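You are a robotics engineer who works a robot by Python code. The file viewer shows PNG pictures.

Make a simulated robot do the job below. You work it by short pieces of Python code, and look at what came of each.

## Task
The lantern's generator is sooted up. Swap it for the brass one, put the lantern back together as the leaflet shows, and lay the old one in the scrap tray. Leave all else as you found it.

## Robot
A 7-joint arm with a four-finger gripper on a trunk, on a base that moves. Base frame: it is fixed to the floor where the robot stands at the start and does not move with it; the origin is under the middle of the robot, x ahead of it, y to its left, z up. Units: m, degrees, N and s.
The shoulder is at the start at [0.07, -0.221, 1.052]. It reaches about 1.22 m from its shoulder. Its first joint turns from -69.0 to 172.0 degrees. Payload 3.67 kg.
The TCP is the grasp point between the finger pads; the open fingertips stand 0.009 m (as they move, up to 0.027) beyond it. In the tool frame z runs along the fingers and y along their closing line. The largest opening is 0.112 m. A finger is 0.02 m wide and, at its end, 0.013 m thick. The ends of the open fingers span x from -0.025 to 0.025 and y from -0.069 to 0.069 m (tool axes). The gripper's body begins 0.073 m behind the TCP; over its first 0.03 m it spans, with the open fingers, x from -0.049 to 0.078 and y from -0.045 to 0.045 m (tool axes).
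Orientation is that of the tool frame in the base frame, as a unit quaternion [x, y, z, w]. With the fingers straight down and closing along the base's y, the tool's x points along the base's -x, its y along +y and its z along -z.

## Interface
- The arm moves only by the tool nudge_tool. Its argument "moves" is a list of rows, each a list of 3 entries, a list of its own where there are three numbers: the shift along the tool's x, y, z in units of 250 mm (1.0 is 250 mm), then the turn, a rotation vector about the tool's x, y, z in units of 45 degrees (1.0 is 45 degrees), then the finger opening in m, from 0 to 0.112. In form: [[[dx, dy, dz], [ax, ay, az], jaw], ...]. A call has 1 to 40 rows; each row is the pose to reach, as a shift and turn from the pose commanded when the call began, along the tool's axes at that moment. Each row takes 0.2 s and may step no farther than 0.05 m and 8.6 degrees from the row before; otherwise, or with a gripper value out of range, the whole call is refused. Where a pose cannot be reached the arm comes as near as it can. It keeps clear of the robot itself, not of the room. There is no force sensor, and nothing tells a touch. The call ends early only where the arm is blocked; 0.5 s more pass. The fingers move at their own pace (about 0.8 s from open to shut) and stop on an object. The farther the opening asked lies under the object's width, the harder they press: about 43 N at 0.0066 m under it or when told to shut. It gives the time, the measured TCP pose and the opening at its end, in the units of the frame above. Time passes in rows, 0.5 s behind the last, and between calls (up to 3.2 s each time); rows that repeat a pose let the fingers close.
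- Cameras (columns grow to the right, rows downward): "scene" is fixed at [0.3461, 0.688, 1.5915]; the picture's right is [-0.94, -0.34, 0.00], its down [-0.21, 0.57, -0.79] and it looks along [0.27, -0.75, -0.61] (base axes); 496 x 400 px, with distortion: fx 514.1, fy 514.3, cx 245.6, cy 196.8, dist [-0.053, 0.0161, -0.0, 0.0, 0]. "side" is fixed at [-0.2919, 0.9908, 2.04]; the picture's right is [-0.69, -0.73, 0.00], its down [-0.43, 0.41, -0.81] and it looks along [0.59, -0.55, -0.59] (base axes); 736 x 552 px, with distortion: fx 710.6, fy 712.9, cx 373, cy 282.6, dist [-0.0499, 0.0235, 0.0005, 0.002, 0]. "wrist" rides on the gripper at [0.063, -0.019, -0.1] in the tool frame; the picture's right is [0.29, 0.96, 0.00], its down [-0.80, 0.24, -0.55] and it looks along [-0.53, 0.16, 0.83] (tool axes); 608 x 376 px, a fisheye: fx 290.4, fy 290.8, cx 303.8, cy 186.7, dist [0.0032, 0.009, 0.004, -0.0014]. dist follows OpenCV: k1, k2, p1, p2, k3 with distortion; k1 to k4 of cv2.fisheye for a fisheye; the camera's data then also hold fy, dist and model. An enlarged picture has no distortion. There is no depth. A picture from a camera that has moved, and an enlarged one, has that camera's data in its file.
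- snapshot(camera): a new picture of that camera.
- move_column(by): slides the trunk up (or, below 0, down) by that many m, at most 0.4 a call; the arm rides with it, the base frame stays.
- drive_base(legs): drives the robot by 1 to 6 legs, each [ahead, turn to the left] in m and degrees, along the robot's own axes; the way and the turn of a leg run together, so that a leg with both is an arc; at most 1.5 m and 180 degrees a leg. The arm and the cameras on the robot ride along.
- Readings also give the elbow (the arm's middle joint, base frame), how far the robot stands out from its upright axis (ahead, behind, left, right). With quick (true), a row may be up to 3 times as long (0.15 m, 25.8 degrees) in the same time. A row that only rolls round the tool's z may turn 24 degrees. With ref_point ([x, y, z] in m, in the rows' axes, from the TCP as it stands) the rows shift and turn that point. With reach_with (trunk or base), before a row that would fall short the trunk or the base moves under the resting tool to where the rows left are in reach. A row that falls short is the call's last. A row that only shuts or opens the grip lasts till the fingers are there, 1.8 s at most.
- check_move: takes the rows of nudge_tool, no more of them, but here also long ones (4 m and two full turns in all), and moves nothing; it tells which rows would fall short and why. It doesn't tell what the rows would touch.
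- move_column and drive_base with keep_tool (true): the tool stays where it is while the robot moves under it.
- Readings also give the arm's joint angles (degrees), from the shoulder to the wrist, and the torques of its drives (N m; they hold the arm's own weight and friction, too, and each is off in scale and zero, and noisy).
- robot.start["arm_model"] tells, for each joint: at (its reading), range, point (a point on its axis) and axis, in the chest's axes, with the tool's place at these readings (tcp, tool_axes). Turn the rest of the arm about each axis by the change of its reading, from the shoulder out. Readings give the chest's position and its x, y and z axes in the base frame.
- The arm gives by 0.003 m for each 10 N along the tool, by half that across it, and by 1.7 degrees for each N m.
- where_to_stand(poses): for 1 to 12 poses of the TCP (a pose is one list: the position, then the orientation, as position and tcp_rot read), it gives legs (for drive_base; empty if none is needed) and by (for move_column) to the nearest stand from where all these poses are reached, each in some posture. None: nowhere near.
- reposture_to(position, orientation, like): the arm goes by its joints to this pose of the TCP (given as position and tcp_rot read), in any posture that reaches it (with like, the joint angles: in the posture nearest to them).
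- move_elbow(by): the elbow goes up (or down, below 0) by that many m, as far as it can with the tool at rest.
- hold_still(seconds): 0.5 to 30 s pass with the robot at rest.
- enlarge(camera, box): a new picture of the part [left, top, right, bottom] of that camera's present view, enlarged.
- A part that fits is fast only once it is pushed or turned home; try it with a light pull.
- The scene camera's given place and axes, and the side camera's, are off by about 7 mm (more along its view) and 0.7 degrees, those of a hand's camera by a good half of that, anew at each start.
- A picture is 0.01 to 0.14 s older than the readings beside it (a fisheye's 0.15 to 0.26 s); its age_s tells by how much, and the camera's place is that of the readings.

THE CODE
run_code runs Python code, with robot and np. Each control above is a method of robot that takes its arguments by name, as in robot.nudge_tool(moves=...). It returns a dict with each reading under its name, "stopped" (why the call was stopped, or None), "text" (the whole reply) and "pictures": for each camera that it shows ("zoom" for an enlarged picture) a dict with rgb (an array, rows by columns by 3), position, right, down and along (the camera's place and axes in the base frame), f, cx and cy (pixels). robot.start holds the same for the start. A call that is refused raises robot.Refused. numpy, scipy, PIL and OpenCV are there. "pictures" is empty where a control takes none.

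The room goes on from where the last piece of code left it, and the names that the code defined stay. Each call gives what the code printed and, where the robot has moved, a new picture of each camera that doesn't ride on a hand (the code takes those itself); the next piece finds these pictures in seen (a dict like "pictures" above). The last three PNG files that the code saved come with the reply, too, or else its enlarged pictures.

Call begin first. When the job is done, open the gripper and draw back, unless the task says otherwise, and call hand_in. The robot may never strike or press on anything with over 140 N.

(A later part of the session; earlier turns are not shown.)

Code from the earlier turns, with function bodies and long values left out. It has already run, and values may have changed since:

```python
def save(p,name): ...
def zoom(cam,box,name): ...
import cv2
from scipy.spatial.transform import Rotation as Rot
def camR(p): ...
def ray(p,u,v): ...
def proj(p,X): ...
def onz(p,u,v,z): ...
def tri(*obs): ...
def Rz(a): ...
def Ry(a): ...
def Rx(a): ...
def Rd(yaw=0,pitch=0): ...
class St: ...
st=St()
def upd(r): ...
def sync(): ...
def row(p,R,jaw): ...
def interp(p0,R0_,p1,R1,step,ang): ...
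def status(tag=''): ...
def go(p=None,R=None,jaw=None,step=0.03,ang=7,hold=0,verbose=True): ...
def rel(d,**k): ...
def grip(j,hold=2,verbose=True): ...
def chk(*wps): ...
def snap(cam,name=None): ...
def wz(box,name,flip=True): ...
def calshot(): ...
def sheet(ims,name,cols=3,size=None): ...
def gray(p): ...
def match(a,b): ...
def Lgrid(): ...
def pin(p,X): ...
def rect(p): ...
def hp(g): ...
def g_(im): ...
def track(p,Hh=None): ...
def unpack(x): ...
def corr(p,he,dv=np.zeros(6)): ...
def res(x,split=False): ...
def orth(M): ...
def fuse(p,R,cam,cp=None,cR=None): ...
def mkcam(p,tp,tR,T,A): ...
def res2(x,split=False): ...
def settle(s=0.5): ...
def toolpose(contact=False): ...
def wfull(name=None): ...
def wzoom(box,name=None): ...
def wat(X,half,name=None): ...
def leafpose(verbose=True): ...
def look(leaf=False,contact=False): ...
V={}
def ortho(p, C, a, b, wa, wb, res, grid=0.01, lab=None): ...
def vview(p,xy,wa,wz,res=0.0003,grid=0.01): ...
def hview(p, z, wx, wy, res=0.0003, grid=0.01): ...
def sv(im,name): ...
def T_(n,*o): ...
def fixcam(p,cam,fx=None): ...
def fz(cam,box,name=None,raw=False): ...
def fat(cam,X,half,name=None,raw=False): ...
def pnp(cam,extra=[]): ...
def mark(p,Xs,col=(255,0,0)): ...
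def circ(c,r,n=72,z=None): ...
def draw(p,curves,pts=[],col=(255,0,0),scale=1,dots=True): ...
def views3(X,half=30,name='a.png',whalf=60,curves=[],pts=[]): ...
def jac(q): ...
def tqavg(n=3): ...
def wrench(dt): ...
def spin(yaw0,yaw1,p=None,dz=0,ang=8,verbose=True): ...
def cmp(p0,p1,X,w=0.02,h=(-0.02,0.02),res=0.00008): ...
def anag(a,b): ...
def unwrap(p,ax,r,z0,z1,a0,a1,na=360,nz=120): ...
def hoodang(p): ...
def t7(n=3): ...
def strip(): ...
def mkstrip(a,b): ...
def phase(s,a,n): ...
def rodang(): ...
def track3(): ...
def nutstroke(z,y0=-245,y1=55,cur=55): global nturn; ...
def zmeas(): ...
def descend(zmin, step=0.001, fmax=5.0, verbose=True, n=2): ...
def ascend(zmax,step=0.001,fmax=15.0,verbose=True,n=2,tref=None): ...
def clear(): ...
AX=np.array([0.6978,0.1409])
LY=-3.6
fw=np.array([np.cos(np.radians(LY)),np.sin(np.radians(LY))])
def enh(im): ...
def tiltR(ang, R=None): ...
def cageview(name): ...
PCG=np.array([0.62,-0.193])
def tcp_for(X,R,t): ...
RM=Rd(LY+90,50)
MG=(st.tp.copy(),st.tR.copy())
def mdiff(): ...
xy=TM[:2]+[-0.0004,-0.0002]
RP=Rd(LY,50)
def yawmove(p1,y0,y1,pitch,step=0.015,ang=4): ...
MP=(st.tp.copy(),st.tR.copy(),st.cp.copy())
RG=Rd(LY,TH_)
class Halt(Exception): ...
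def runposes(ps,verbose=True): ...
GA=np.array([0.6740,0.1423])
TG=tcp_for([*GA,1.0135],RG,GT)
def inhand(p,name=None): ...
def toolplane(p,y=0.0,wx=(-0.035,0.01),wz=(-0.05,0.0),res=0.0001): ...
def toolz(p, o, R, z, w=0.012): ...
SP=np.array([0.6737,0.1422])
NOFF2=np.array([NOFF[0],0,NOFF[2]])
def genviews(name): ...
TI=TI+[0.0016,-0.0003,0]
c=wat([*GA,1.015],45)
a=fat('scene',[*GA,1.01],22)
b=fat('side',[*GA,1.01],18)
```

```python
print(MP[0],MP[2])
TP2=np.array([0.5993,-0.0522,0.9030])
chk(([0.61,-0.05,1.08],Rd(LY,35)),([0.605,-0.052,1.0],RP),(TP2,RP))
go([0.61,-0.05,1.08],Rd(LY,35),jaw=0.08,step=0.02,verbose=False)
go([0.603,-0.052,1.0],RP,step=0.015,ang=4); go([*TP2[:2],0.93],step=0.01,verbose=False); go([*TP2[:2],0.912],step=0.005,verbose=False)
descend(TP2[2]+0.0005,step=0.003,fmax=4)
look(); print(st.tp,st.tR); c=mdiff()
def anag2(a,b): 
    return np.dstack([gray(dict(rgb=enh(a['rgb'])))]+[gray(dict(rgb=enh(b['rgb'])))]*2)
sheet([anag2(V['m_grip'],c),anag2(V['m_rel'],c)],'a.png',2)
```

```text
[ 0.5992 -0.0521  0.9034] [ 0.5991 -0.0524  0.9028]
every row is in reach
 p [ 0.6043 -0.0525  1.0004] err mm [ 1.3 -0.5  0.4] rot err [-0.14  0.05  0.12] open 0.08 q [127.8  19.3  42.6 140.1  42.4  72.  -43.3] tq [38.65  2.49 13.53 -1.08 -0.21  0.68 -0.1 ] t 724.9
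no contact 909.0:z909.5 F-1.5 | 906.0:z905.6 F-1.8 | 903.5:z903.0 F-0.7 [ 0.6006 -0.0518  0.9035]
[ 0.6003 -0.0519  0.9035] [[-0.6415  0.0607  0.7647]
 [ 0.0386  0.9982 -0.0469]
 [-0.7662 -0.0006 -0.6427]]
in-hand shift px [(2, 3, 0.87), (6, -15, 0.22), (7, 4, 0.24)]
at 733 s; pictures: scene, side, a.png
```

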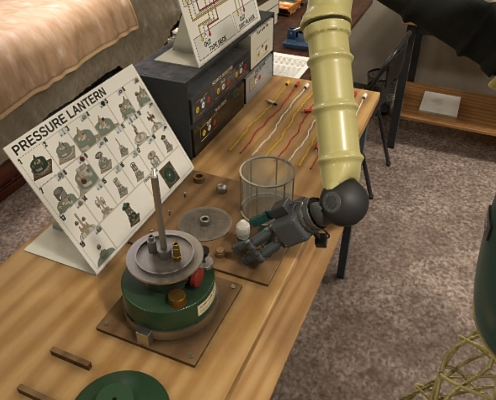

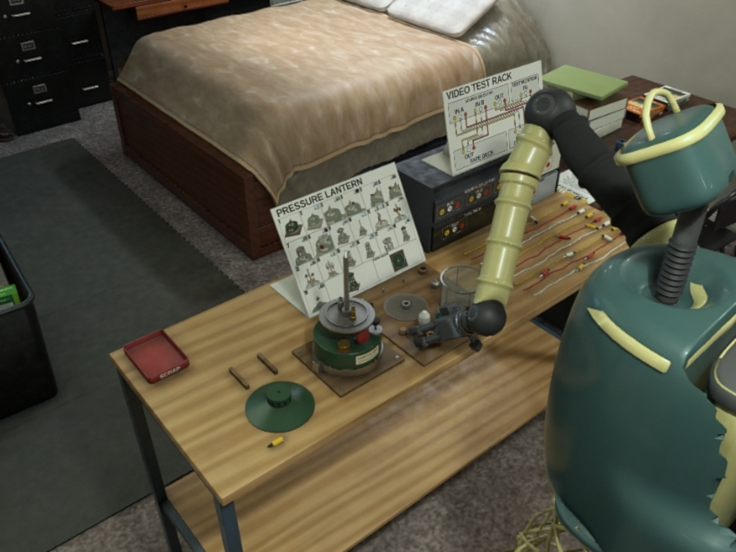

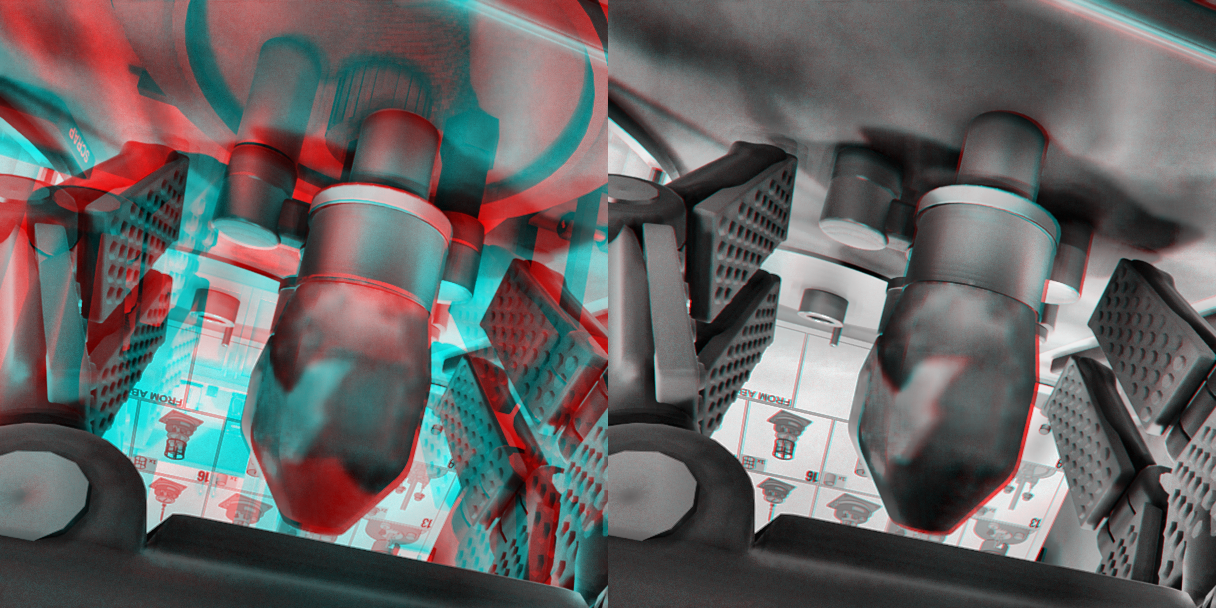

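```python
go(st.cp+[-0.001,0,0],hold=1,verbose=False); look(); print(st.tp); mdiff()
grip(0.068,hold=1,verbose=False); grip(0.055,hold=2); toolpose(True); print(st.tp); mdiff()
go([*st.cp[:2],0.915],step=0.003,verbose=False); go([*st.cp[:2],1.0],step=0.012,verbose=False)
go([0.605,-0.052,1.15],step=0.02,verbose=False)
yawmove([0.67,0.04,1.24],LY,LY+90,50)
go([*xy,1.24],step=0.015,verbose=False); go([*xy,1.225],step=0.005,hold=2)
look(); print(st.tp,st.tR); c=mdiff()
sv(cv2.resize(anag2(V['m_grip'],c),None,fx=1.6,fy=1.6,interpolation=cv2.INTER_CUBIC),'b.png')
a=fat('scene',[*AX,1.185],35); b=fat('side',[*AX,1.185],25)
sheet([cv2.resize(a['rgb'],(692,550)),b['rgb']],'a.png',2)
```

```text
[ 0.5996 -0.0521  0.9023]
in-hand shift px [(2, 7, 0.84), (7, -12, 0.21), (11, 5, 0.22)]
 p [ 0.5981 -0.0529  0.9038] err mm [-0.2 -0.7  0.3] rot err [0.11 0.05 0.11] open 0.0639 q [116.5  15.7  38.1 137.3  32.   76.9 -36.7] tq [41.48  3.1  12.44  2.46  0.04  0.84 -0.16] t 735.6
[ 0.5996 -0.0523  0.9028]
in-hand shift px [(3, 5, 0.86), (0, 1, 0.28), (9, 2, 0.23)]
 p [0.6701 0.041  1.2396] err mm [ 0.1  1.  -0.4] rot err [-0.39 -0.05  0.08] open 0.0639 q [ 157.     7.9   17.3  111.7   50.8  -45.5 -111. ] tq [ 36.77   4.72   8.63 -12.08   1.6   -0.76  -0.04] t 746.0
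 p [0.6971 0.1401 1.2248] err mm [-0.6  0.2 -0.2] rot err [-0.02  0.09  0.15] open 0.0639 q [ 151.8    1.2   23.3  105.2   55.5  -42.3 -108.7] tq [ 40.1   10.41   7.11 -12.1    1.41  -0.72  -0.06] t 748.9
[0.6976 0.14   1.2253] [[-0.0406 -0.9981  0.0461]
 [-0.6425  0.0614  0.7638]
 [-0.7652  0.0014 -0.6438]]
in-hand shift px [(2, 4, 0.94), (0, 1, 0.62), (-15, -1, 0.24)]
at 749 s; pictures: scene, side, b.png, a.png
```

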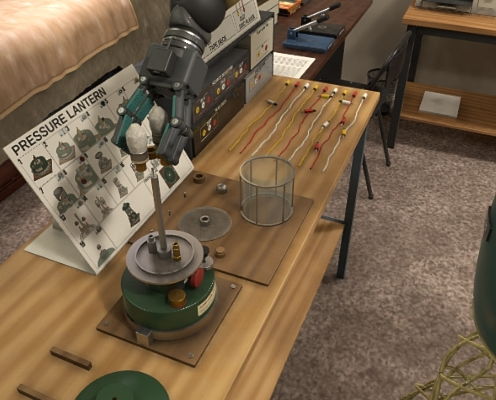

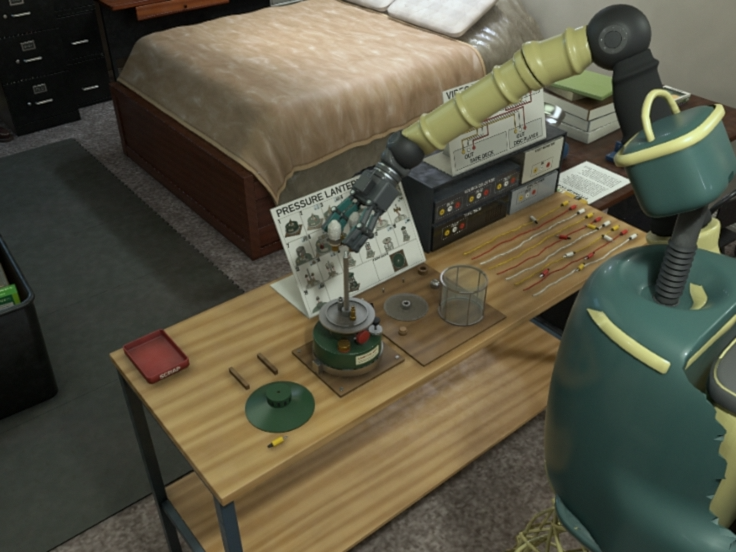

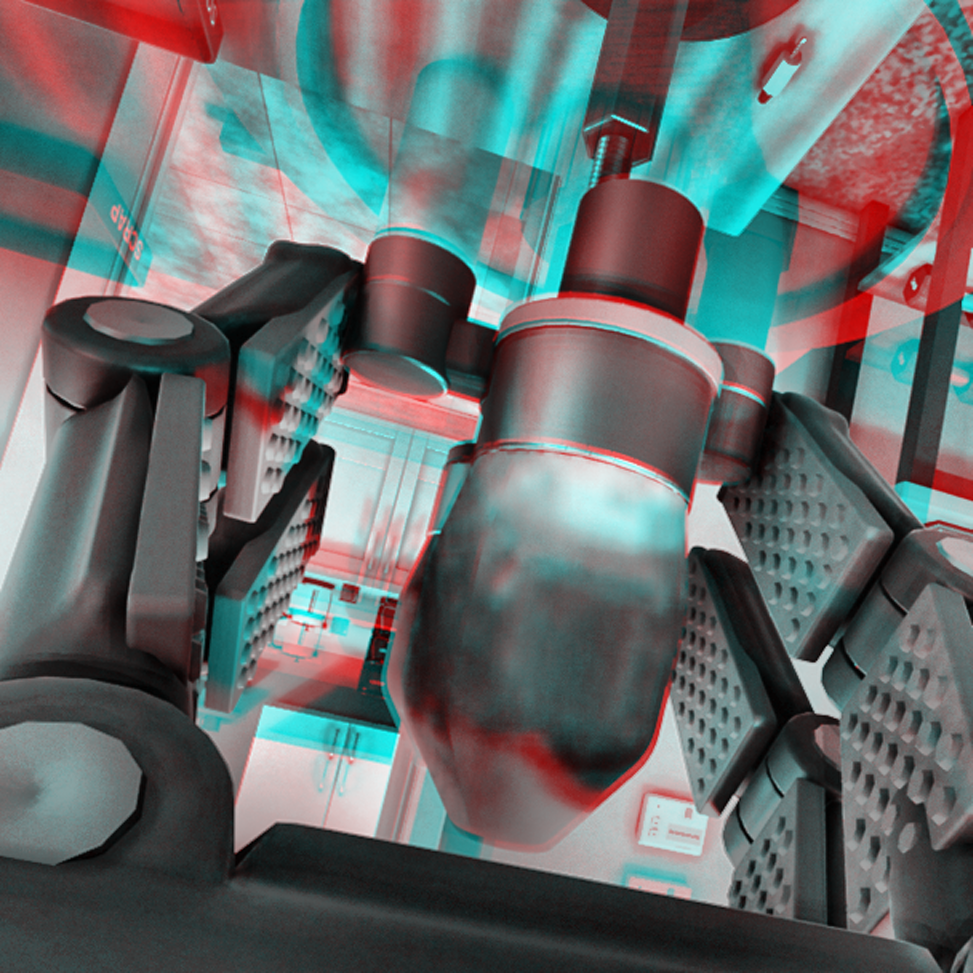

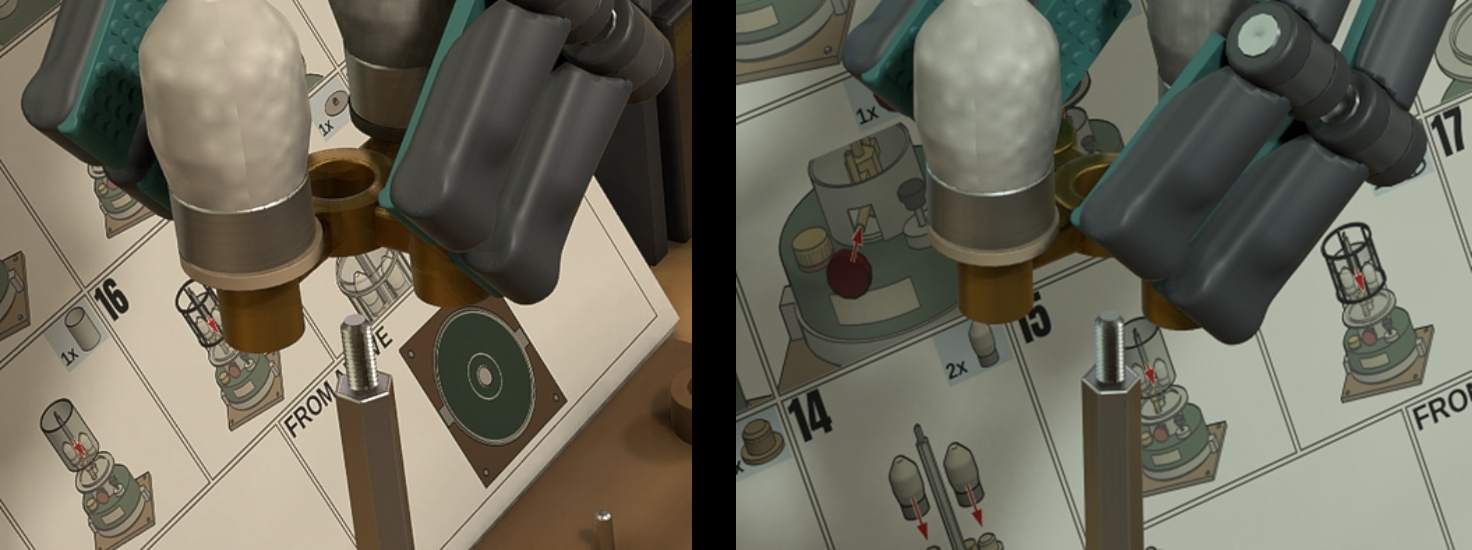

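```python
xy=np.array([0.6980,0.1400])
go([*xy,1.195],step=0.004,hold=2); look(); print(st.tp); mdiff()
a=fat('scene',[*AX,1.175],20); b=fat('side',[*AX,1.175],15)
zt=st.tp[2]-MG[0][2]+1.0405-0.0006+0.0012; print(zt)
sheet([hview(p,zt,(AX[0]-0.016,AX[0]+0.016),(AX[1]-0.016,AX[1]+0.016),0.00005,0.002) for p in (a,b)],'a.png',2)
sheet([vview(p,AX,(-0.02,0.02),(1.15,1.195),0.00007,0.005) for p in (a,b)],'b.png',2)
```

```text
p [0.6976 0.1409 1.195 ] err mm [-0.4  0.9  0. ] rot err [-0.02  0.09  0.15] open 0.0639 q [ 149.3    1.6   23.8  106.1   56.7  -39.9 -111.9] tq [ 41.31  10.26   8.54 -11.06   1.3   -0.92  -0.07] t 751.8
[0.6977 0.1405 1.1945]
in-hand shift px [(2, 4, 0.96), (0, 1, 0.63), (-15, -2, 0.25)]
1.1764884896508707
at 752 s; pictures: scene, side, a.png, b.png
```

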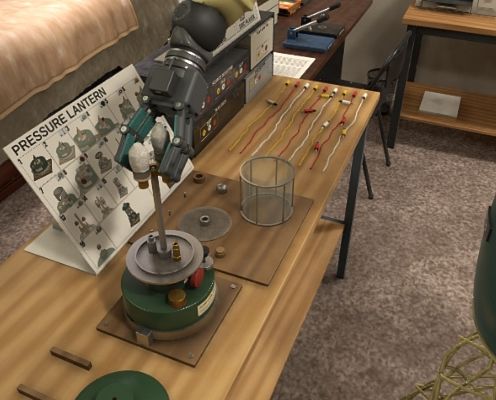

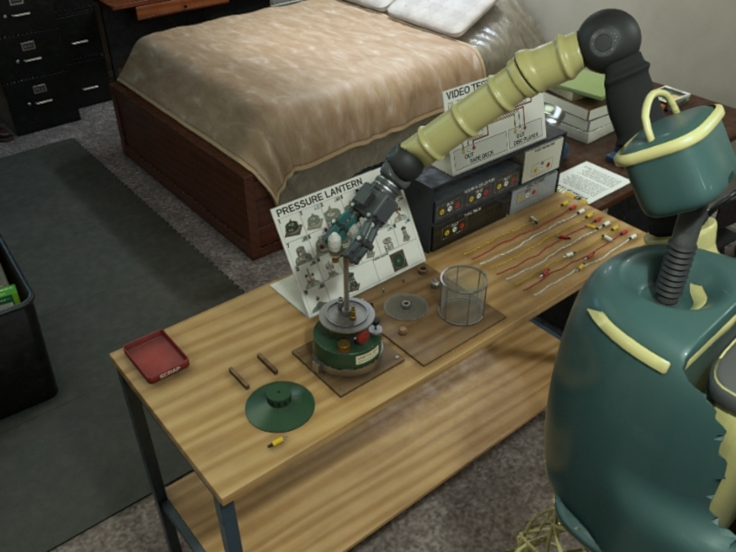

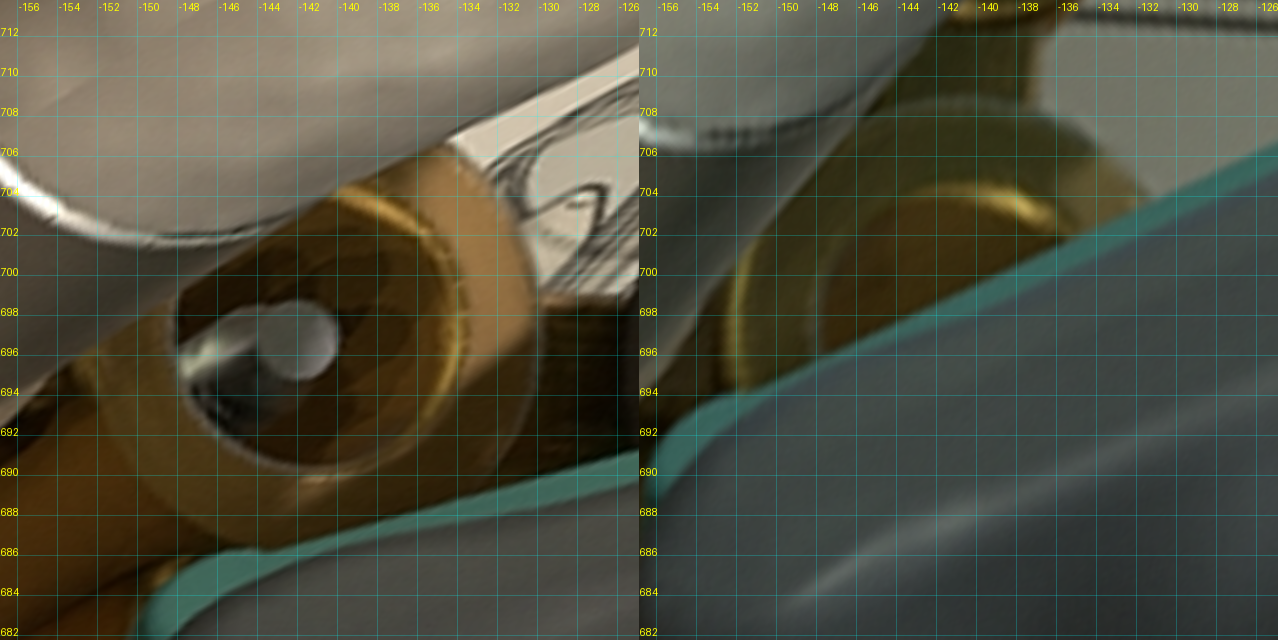

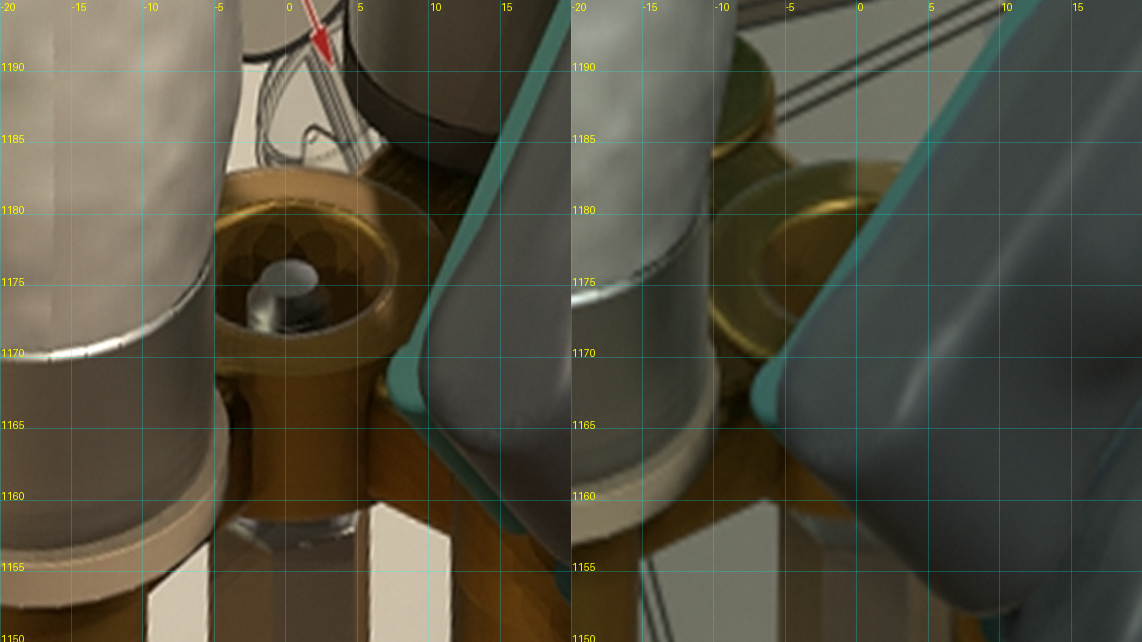

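```python
if not descend(1.183,step=0.002,fmax=4.5):
    for z in [1.15,1.12,1.09,1.072]:
        go([*xy,z],step=0.004,verbose=False); toolpose(True); print(z,st.tp); c=mdiff()
settle(); toolpose(True); c=mdiff()
a=fat('scene',[*AX,1.03],25); b=fat('side',[*AX,1.03],20)
sheet([cv2.resize(a['rgb'],(692,550)),b['rgb']],'a.png',2)
sv(ortho(c,[*AX,0],np.r_[fw,0],[0,0,1],(-0.045,0.045),(1.0,1.06),0.0001,0.005),'b.png')
sheet([vview(p,SP,(-0.015,0.015),(1.005,1.05),0.00008,0.005) for p in (a,b,V['m_s'],V['m_d'])],'c.png',4)
print(st.tR,MG[1])
```

```text
no contact 1193.0:z1192.5 F-0.2 | 1191.0:z1190.4 F0.1 | 1189.0:z1188.0 F-0.0 | 1187.0:z1186.6 F0.2 | 1185.0:z1185.6 F-0.5 | 1183.0:z1183.0 F-0.6 [0.699  0.1403 1.183 ]
1.15 [0.6977 0.141  1.1494]
in-hand shift px [(2, 4, 0.97), (0, 3, 0.94), (-15, -2, 0.26)]
1.12 [0.6987 0.1396 1.1193]
in-hand shift px [(2, 4, 0.96), (0, 3, 0.95), (-1, 4, 0.5)]
1.09 [0.6989 0.1409 1.0881]
in-hand shift px [(2, 4, 0.95), (0, 3, 0.95), (6, 6, 0.71)]
1.072 [0.699  0.1404 1.0714]
in-hand shift px [(2, 4, 0.96), (-1, 3, 0.95), (3, 5, 0.82)]
in-hand shift px [(2, 4, 0.96), (-1, 3, 0.95), (3, 5, 0.79)]
[[-0.0413 -0.9981  0.0464]
 [-0.6435  0.0621  0.7629]
 [-0.7643  0.0017 -0.6448]] [[-0.0374 -0.9982  0.046 ]
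 [-0.6407  0.0593  0.7655]
 [-0.7669 -0.0009 -0.6418]]
at 767 s; pictures: scene, side, a.png, b.png, c.png
```

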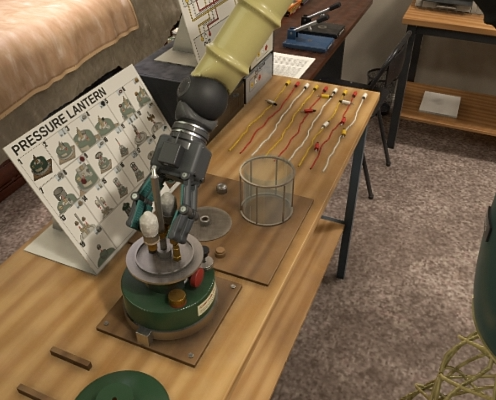

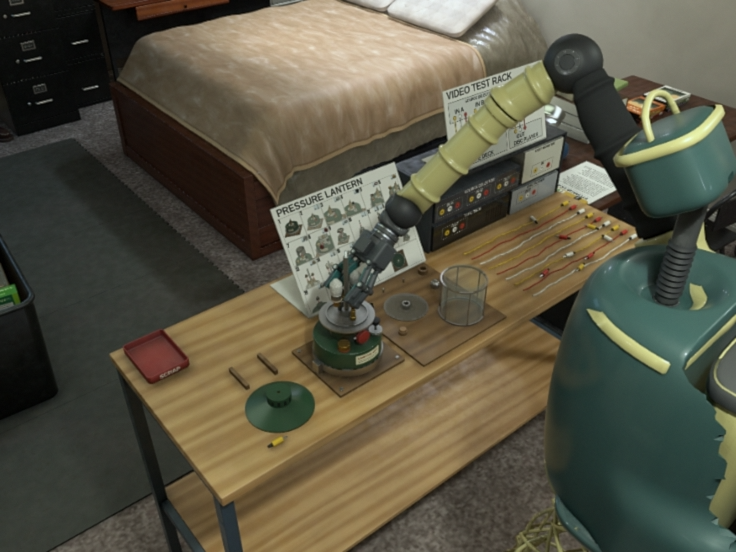

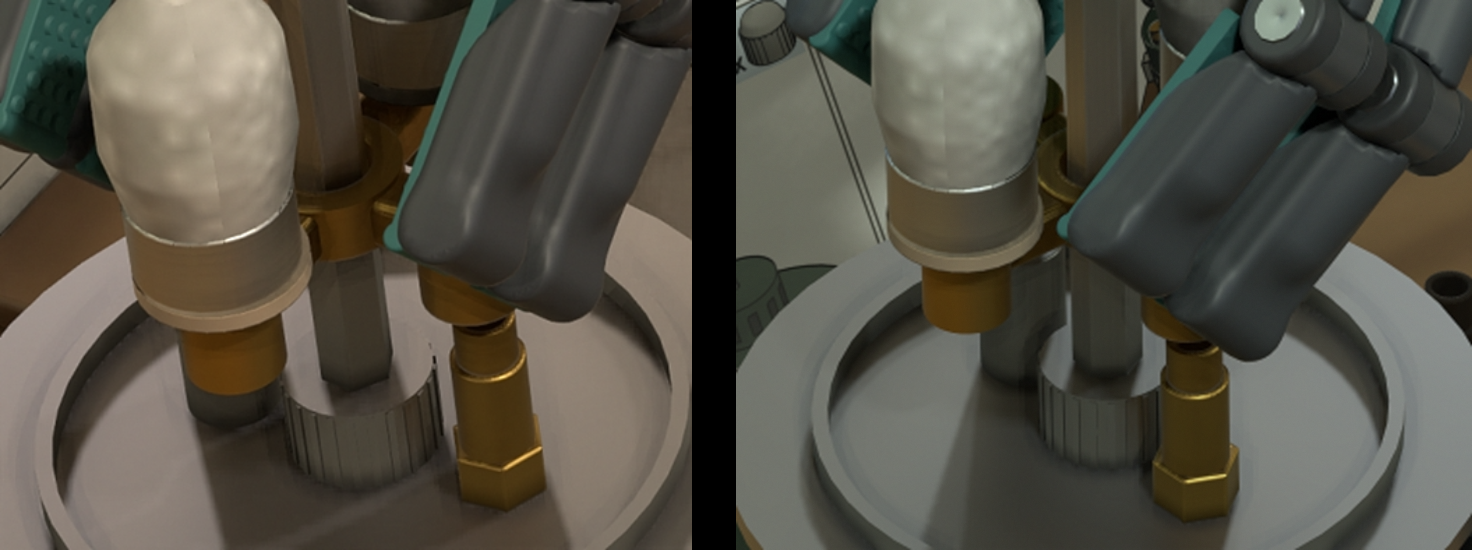

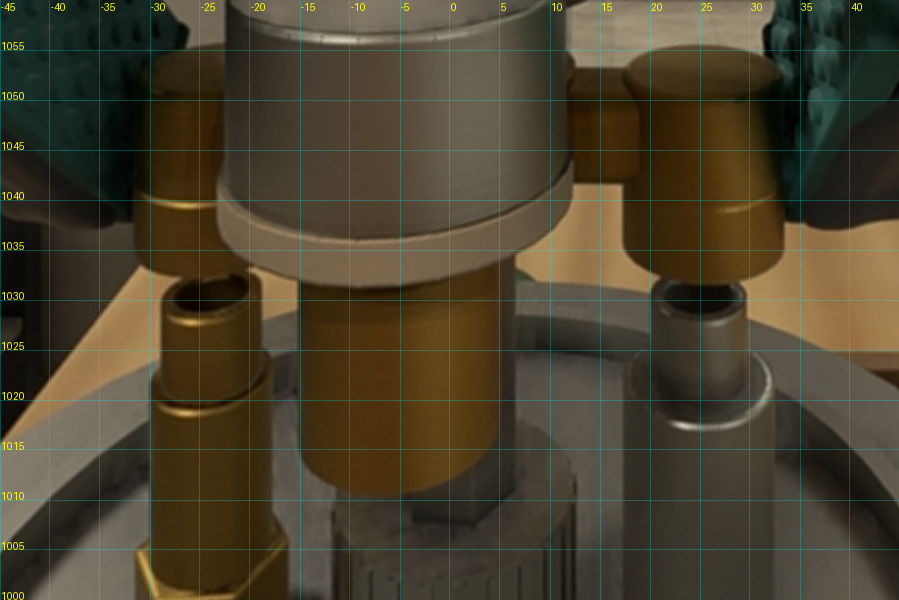

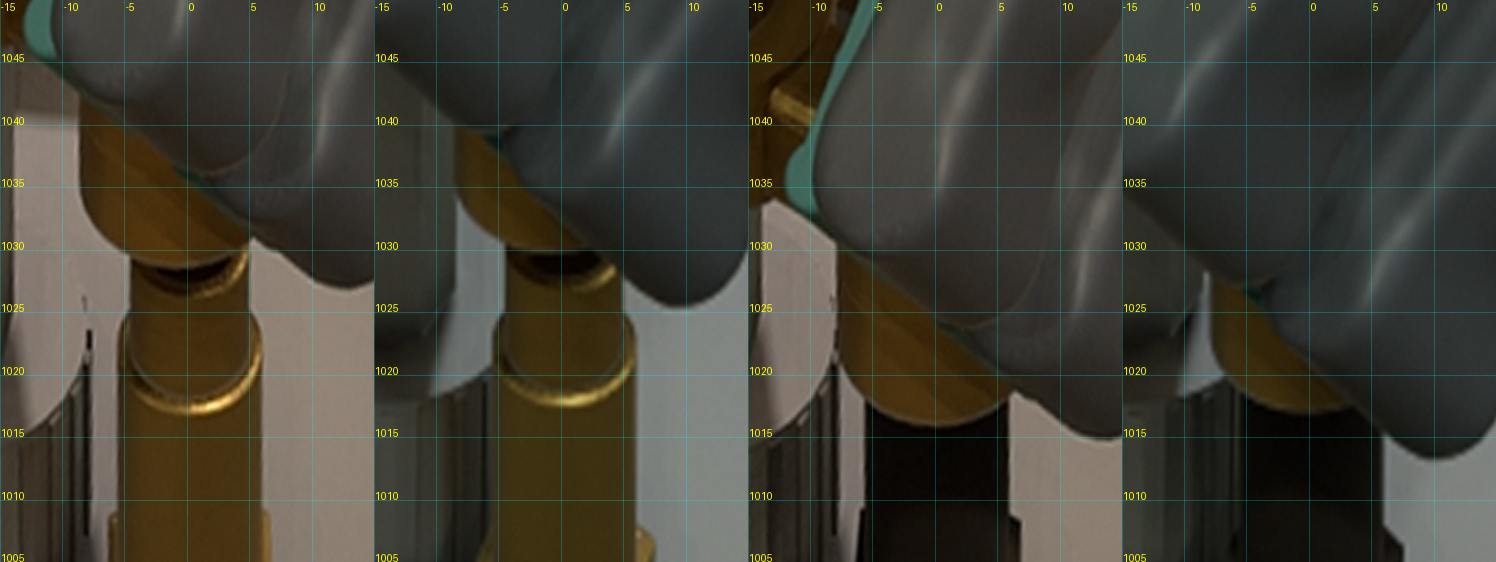

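```python
xy=xy+[-0.0008,-0.0004]
go([*xy,1.070],step=0.001,hold=2); toolpose(True); print(st.tp)
a=fat('scene',[*AX,1.03],25); b=fat('side',[*AX,1.03],20)
ims=[vview(p,SP,(-0.015,0.015),(1.005,1.05),0.00008,0.005) for p in (a,b)]
descend(1.055,step=0.001,fmax=5)
c=mdiff(); a=fat('scene',[*AX,1.03],25); b=fat('side',[*AX,1.03],20)
sheet(ims+[vview(p,SP,(-0.015,0.015),(1.005,1.05),0.00008,0.005) for p in (a,b)],'c.png',4)
sheet([ortho(p,[*AX,0],np.r_[fw,0],[0,0,1],(-0.045,0.045),(0.99,1.05),0.0001,0.005) for p in (c,V['m_grip'])],'b.png',2)
```

```text
p [0.6979 0.1405 1.0702] err mm [0.7 0.9 0.2] rot err [-0.2   0.13  0.08] open 0.0639 q [ 137.4    4.8   26.7  108.1   60.4  -30.  -124.7] tq [45.62  8.09 11.03 -9.08  1.14 -1.16 -0.21] t 768.1
[0.6976 0.1396 1.0695]
contact 1069.0:z1068.6 F-0.2 | 1068.0:z1067.7 F0.2 | 1067.0:z1066.4 F-0.0 | 1066.0:z1065.6 F-0.4 | 1065.0:z1063.7 F-0.7 | 1064.0:z1063.4 F-0.5 | 1063.0:z1062.5 F-0.5 | 1062.0:z1062.1 F-1.1 | 1061.0:z1059.7 F0.5 | 1060.0:z1059.3 F0.6 | 1059.0:z1058.9 F0.5 | 1058.0:z1058.9 F4.1 | 1057.0:z1058.8 F7.0 [0.6981 0.1381 1.0584]
in-hand shift px [(2, 4, 0.99), (0, 3, 0.97), (-1, 3, 0.82)]
at 783 s; pictures: scene, side, c.png, b.png
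```

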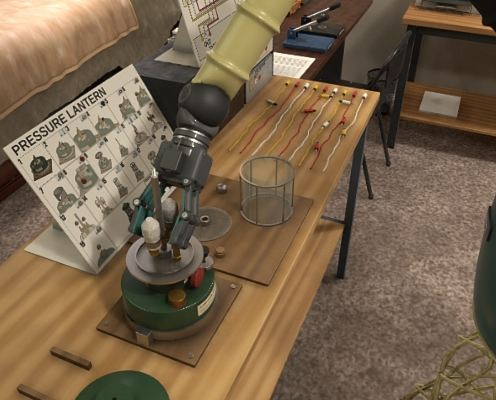

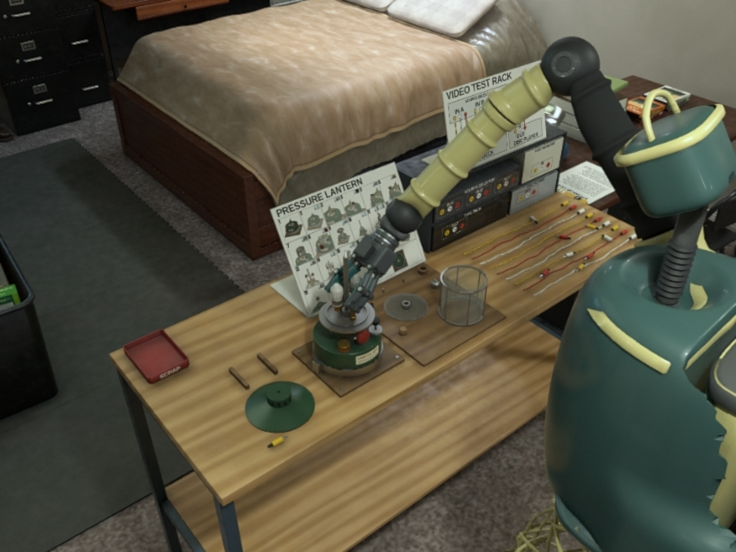

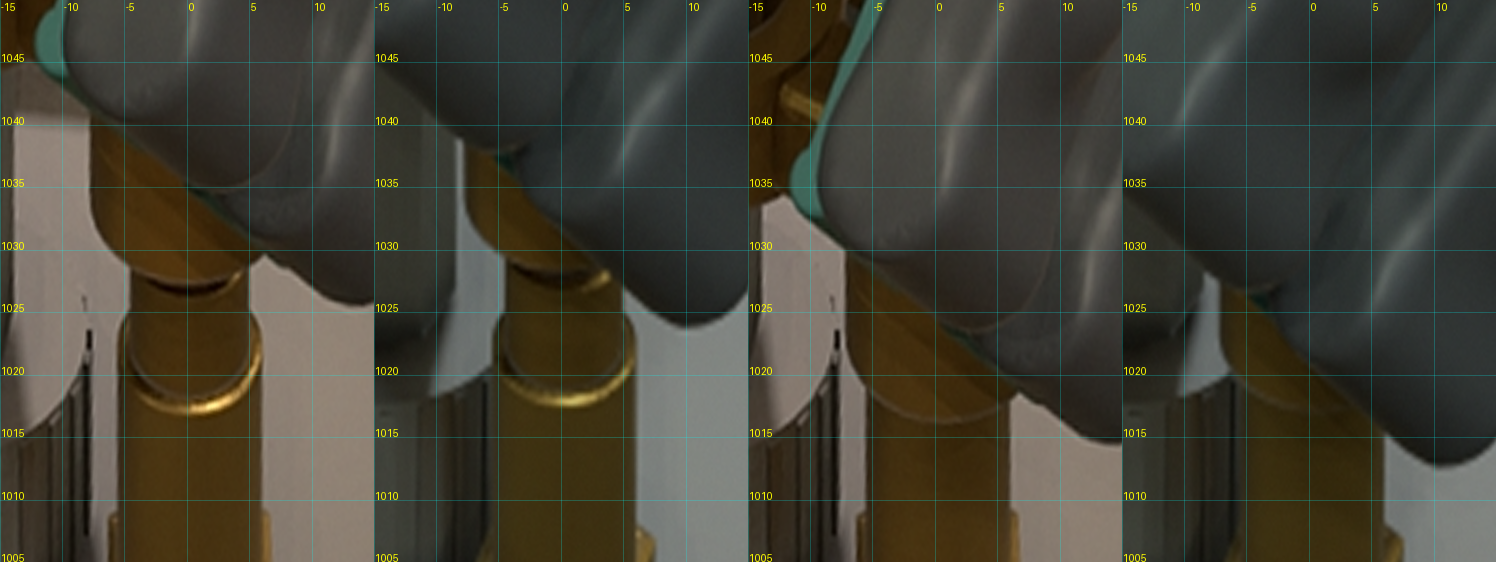

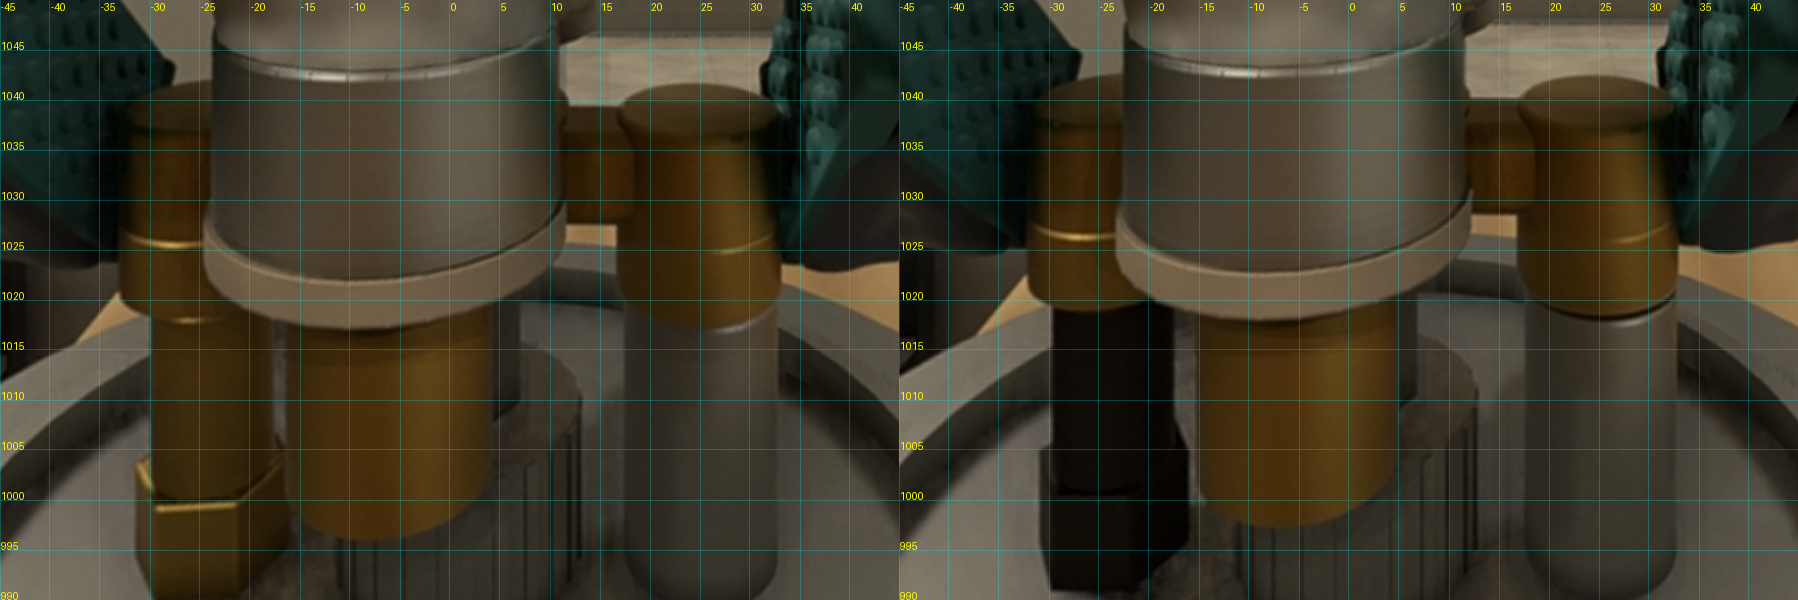

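```python
xy=xy+[0.0004,0.0005]
go([*xy,1.0586],step=0.001,hold=1,verbose=False); grip(0.068,hold=1,verbose=False); grip(0.086,hold=2,verbose=False)
go(st.cp-0.03*RM[:,2],step=0.005,verbose=False); go(st.cp-0.075*RM[:,2],step=0.012,hold=1)
a=fat('scene',[*AX,1.04],40); b=fat('side',[*AX,1.04],30)
sheet([cv2.resize(anag(V['b1s'],a),(692,550)),anag(V['b1d'],b)],'a.png',2)
sheet([cv2.resize(a['rgb'],(692,550)),b['rgb']],'b.png',2)
sheet([hview(V[n],0.977,(PCG[0]-0.07,PCG[0]+0.07),(PCG[1]-0.07,PCG[1]+0.07),0.00025) for n in ('cg_park_s','cg_park_d','cg_park')],'c.png',3)
```

```text
p [0.6924 0.0586 1.1252] err mm [-0.1 -1.2 -0.9] rot err [-0.49  0.13 -0.1 ] open 0.0859 q [ 145.1    8.6   20.2  111.3   54.9  -37.1 -121.2] tq [41.81  4.33  9.77 -9.3   1.15 -1.03 -0.09] t 788.6
at 789 s; pictures: scene, side, a.png, b.png, c.png
```

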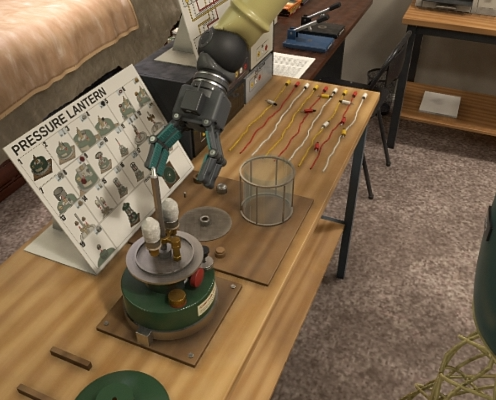

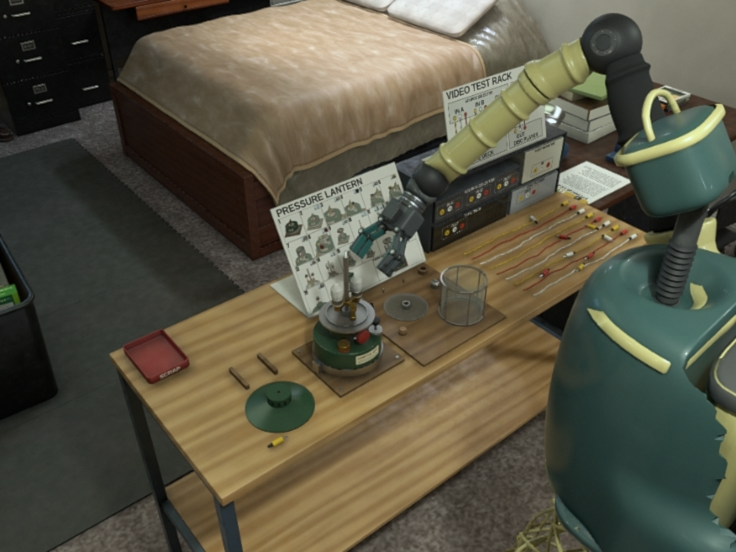

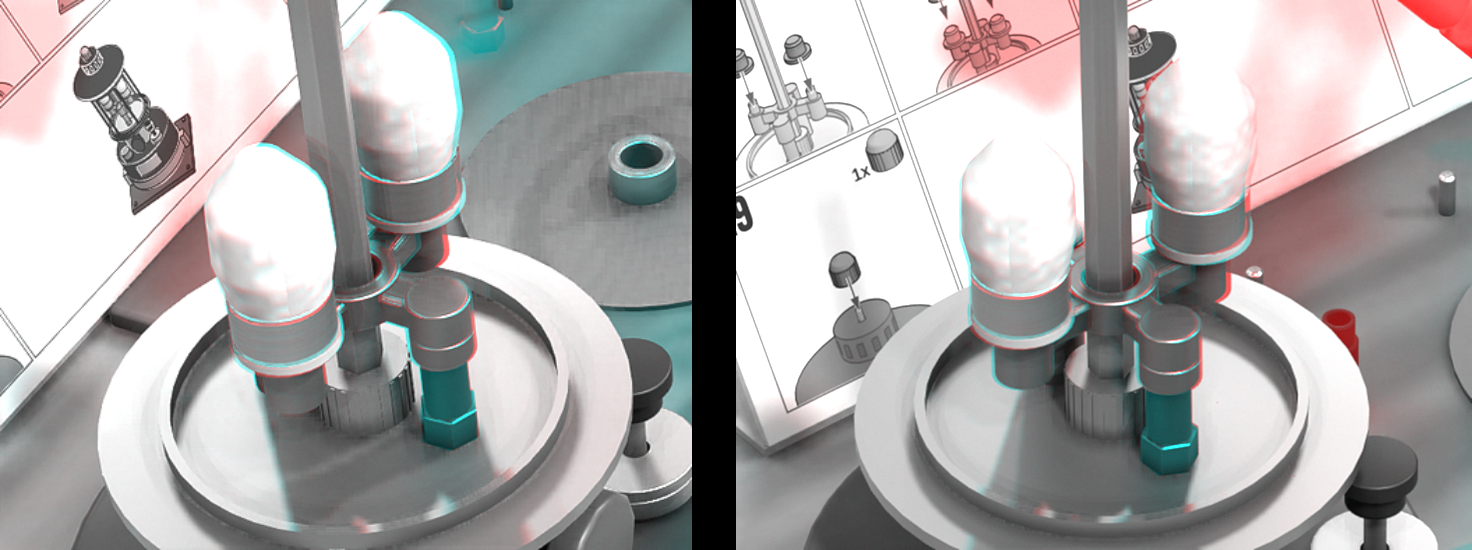

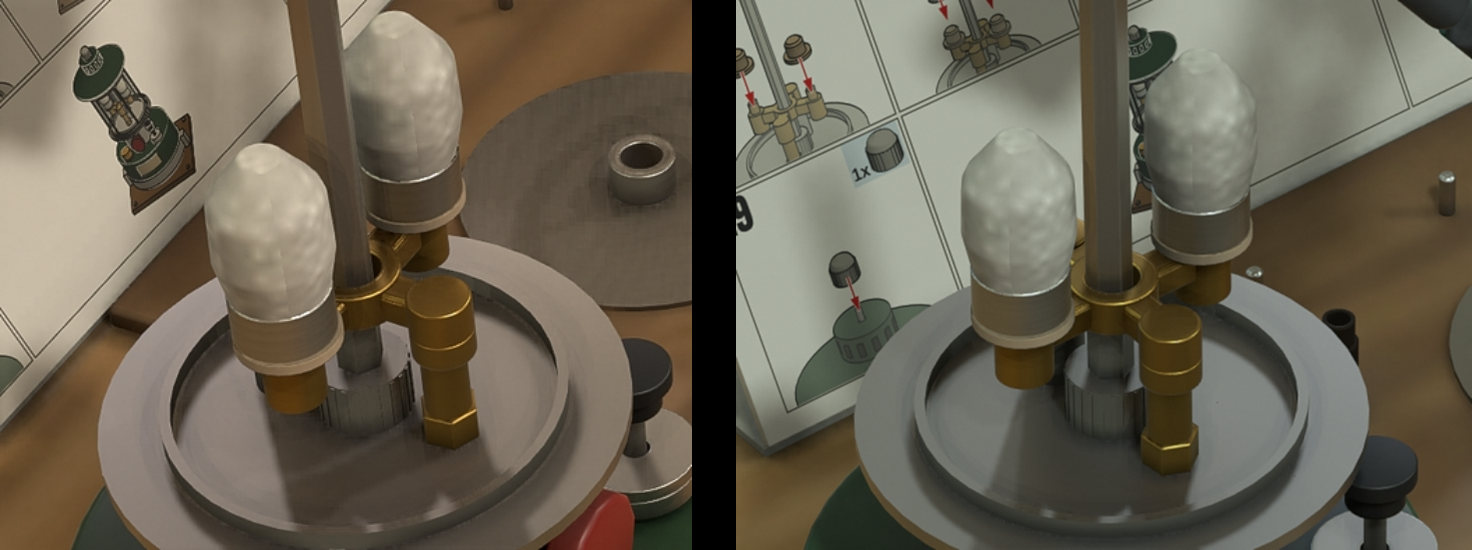

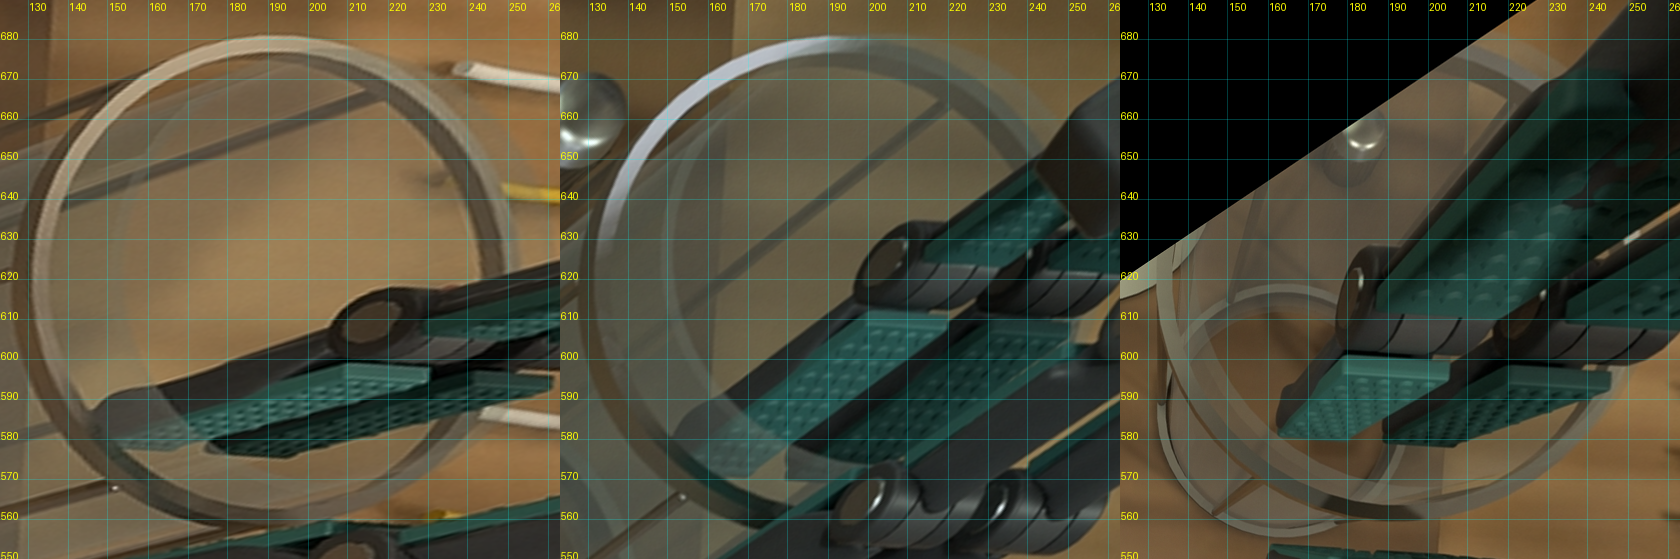

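```python
go([0.66,-0.03,1.18],step=0.02,verbose=False)
go([0.64,-0.10,1.20],Rd(30,20),step=0.02,ang=5,verbose=False)
go([0.60,-0.17,1.18],Rd(-30,0),jaw=0.03,step=0.02,ang=6,verbose=False)
CG0=np.array([0.6205,-0.1925]); TC=CG0-0.0538*fw
go([*TC,1.10],Rd(LY-90),step=0.02,ang=6,verbose=False)
go([*TC,1.03],step=0.012,hold=1); look(); c=wat([*TC,0.975],90)
sheet([enh(hview(c,z,(0.555,0.60),(-0.225,-0.155),0.0001,0.005)) for z in (0.987,0.977)],'a.png',2); print(TC,st.tp)
```

```text
p [ 0.5677 -0.1893  1.0307] err mm [ 0.9 -0.2  0.7] rot err [0.08 0.08 0.11] open 0.0294 q [155.4 -12.1  -2.7 128.5  25.4 -29.4  73.7] tq [33.91  9.8   0.03 -6.65  0.58 -0.25 -0.15] t 800.1
[ 0.5668 -0.1891] [ 0.5678 -0.1895  1.0307]
at 801 s; pictures: scene, side, a.png
```

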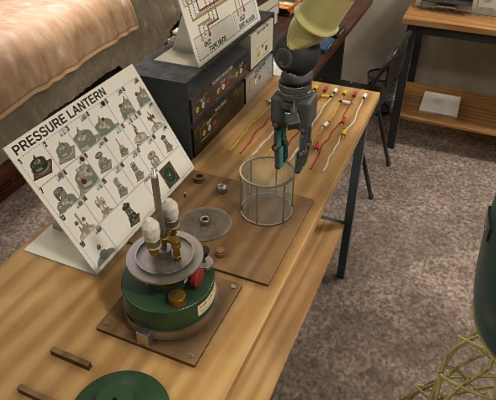

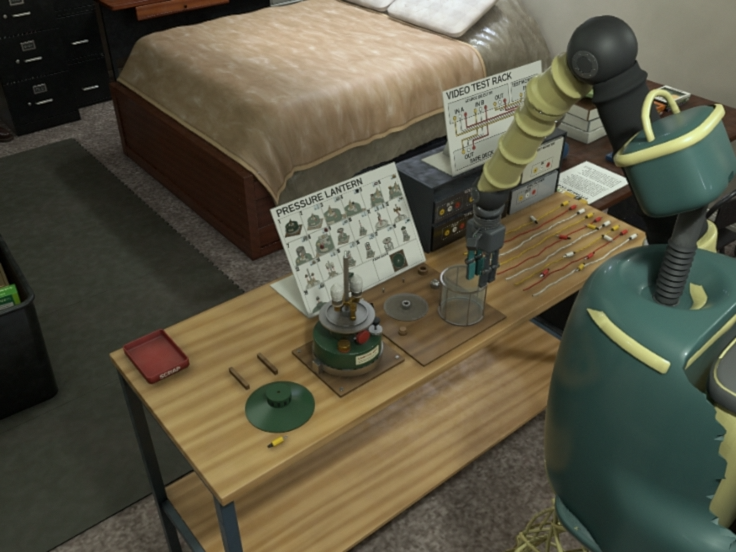

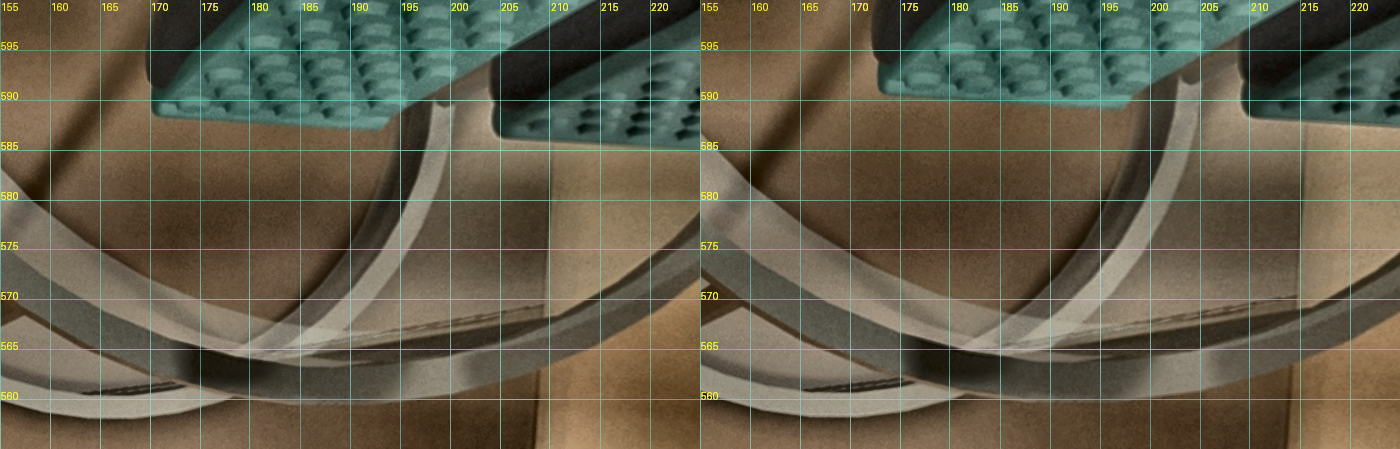

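```python
go([*TC,1.12],step=0.02,verbose=False); go([0.55,-0.15,1.33],step=0.035)
quat=Rot.from_matrix(Rd(LY-90)).as_quat()
r=robot.reposture_to(position=[0.55,-0.15,1.33],orientation=[float(x) for x in quat],like=[140,40,60,120,125,85,-30]); upd(r); print(r['text'])
st.cp=np.array([0.55,-0.15,1.33]); st.cR=Rd(LY-90); status()
```

```text
p [ 0.5505 -0.1508  1.3307] err mm [ 0.5 -0.8  0.7] rot err [ 0.16 -0.01  0.04] open 0.0294 q [152.8  41.5  56.2 115.4 -45.1 -85.8 151.7] tq [30.36 -8.76 16.   -9.89  0.73 -0.33 -0.09] t 807.1
clock: 813.1
position: [0.5505, -0.1511, 1.3302]
tcp_rot: [0.728, 0.685, -0.001, 0.0]
opening: 0.0294
joint angles: [144.6, 44.8, 66.8, 115.5, 130.6, 91.4, -23.4]
joint torques: [31.42, -9.51, 17.04, -8.83, 0.66, -0.2, -0.24]
elbow: [0.3123, -0.5614, 1.5188]
trunk travel left (down, up): [-0.655, 0.185]
robot x, y, heading: [-0.0027, 0.0029, 0.1]
stands out: [0.605, 0.28, 0.3, 0.655]
chest position: [-0.0003, -0.0017, 1.2059]
chest axes: [[1.0, 0.0, -0.0002], [0.0, 1.0, 0.0006], [0.0002, -0.0006, 1.0]]
 p [ 0.5505 -0.1511  1.3302] err mm [ 0.5 -1.1  0.2] rot err [-0.08  0.08  0.11] open 0.0294 q [144.6  44.8  66.8 115.5 130.6  91.4 -23.4] tq [31.42 -9.51 17.04 -8.83  0.66 -0.2  -0.24] t 813.1
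at 813 s; pictures: scene, side
```

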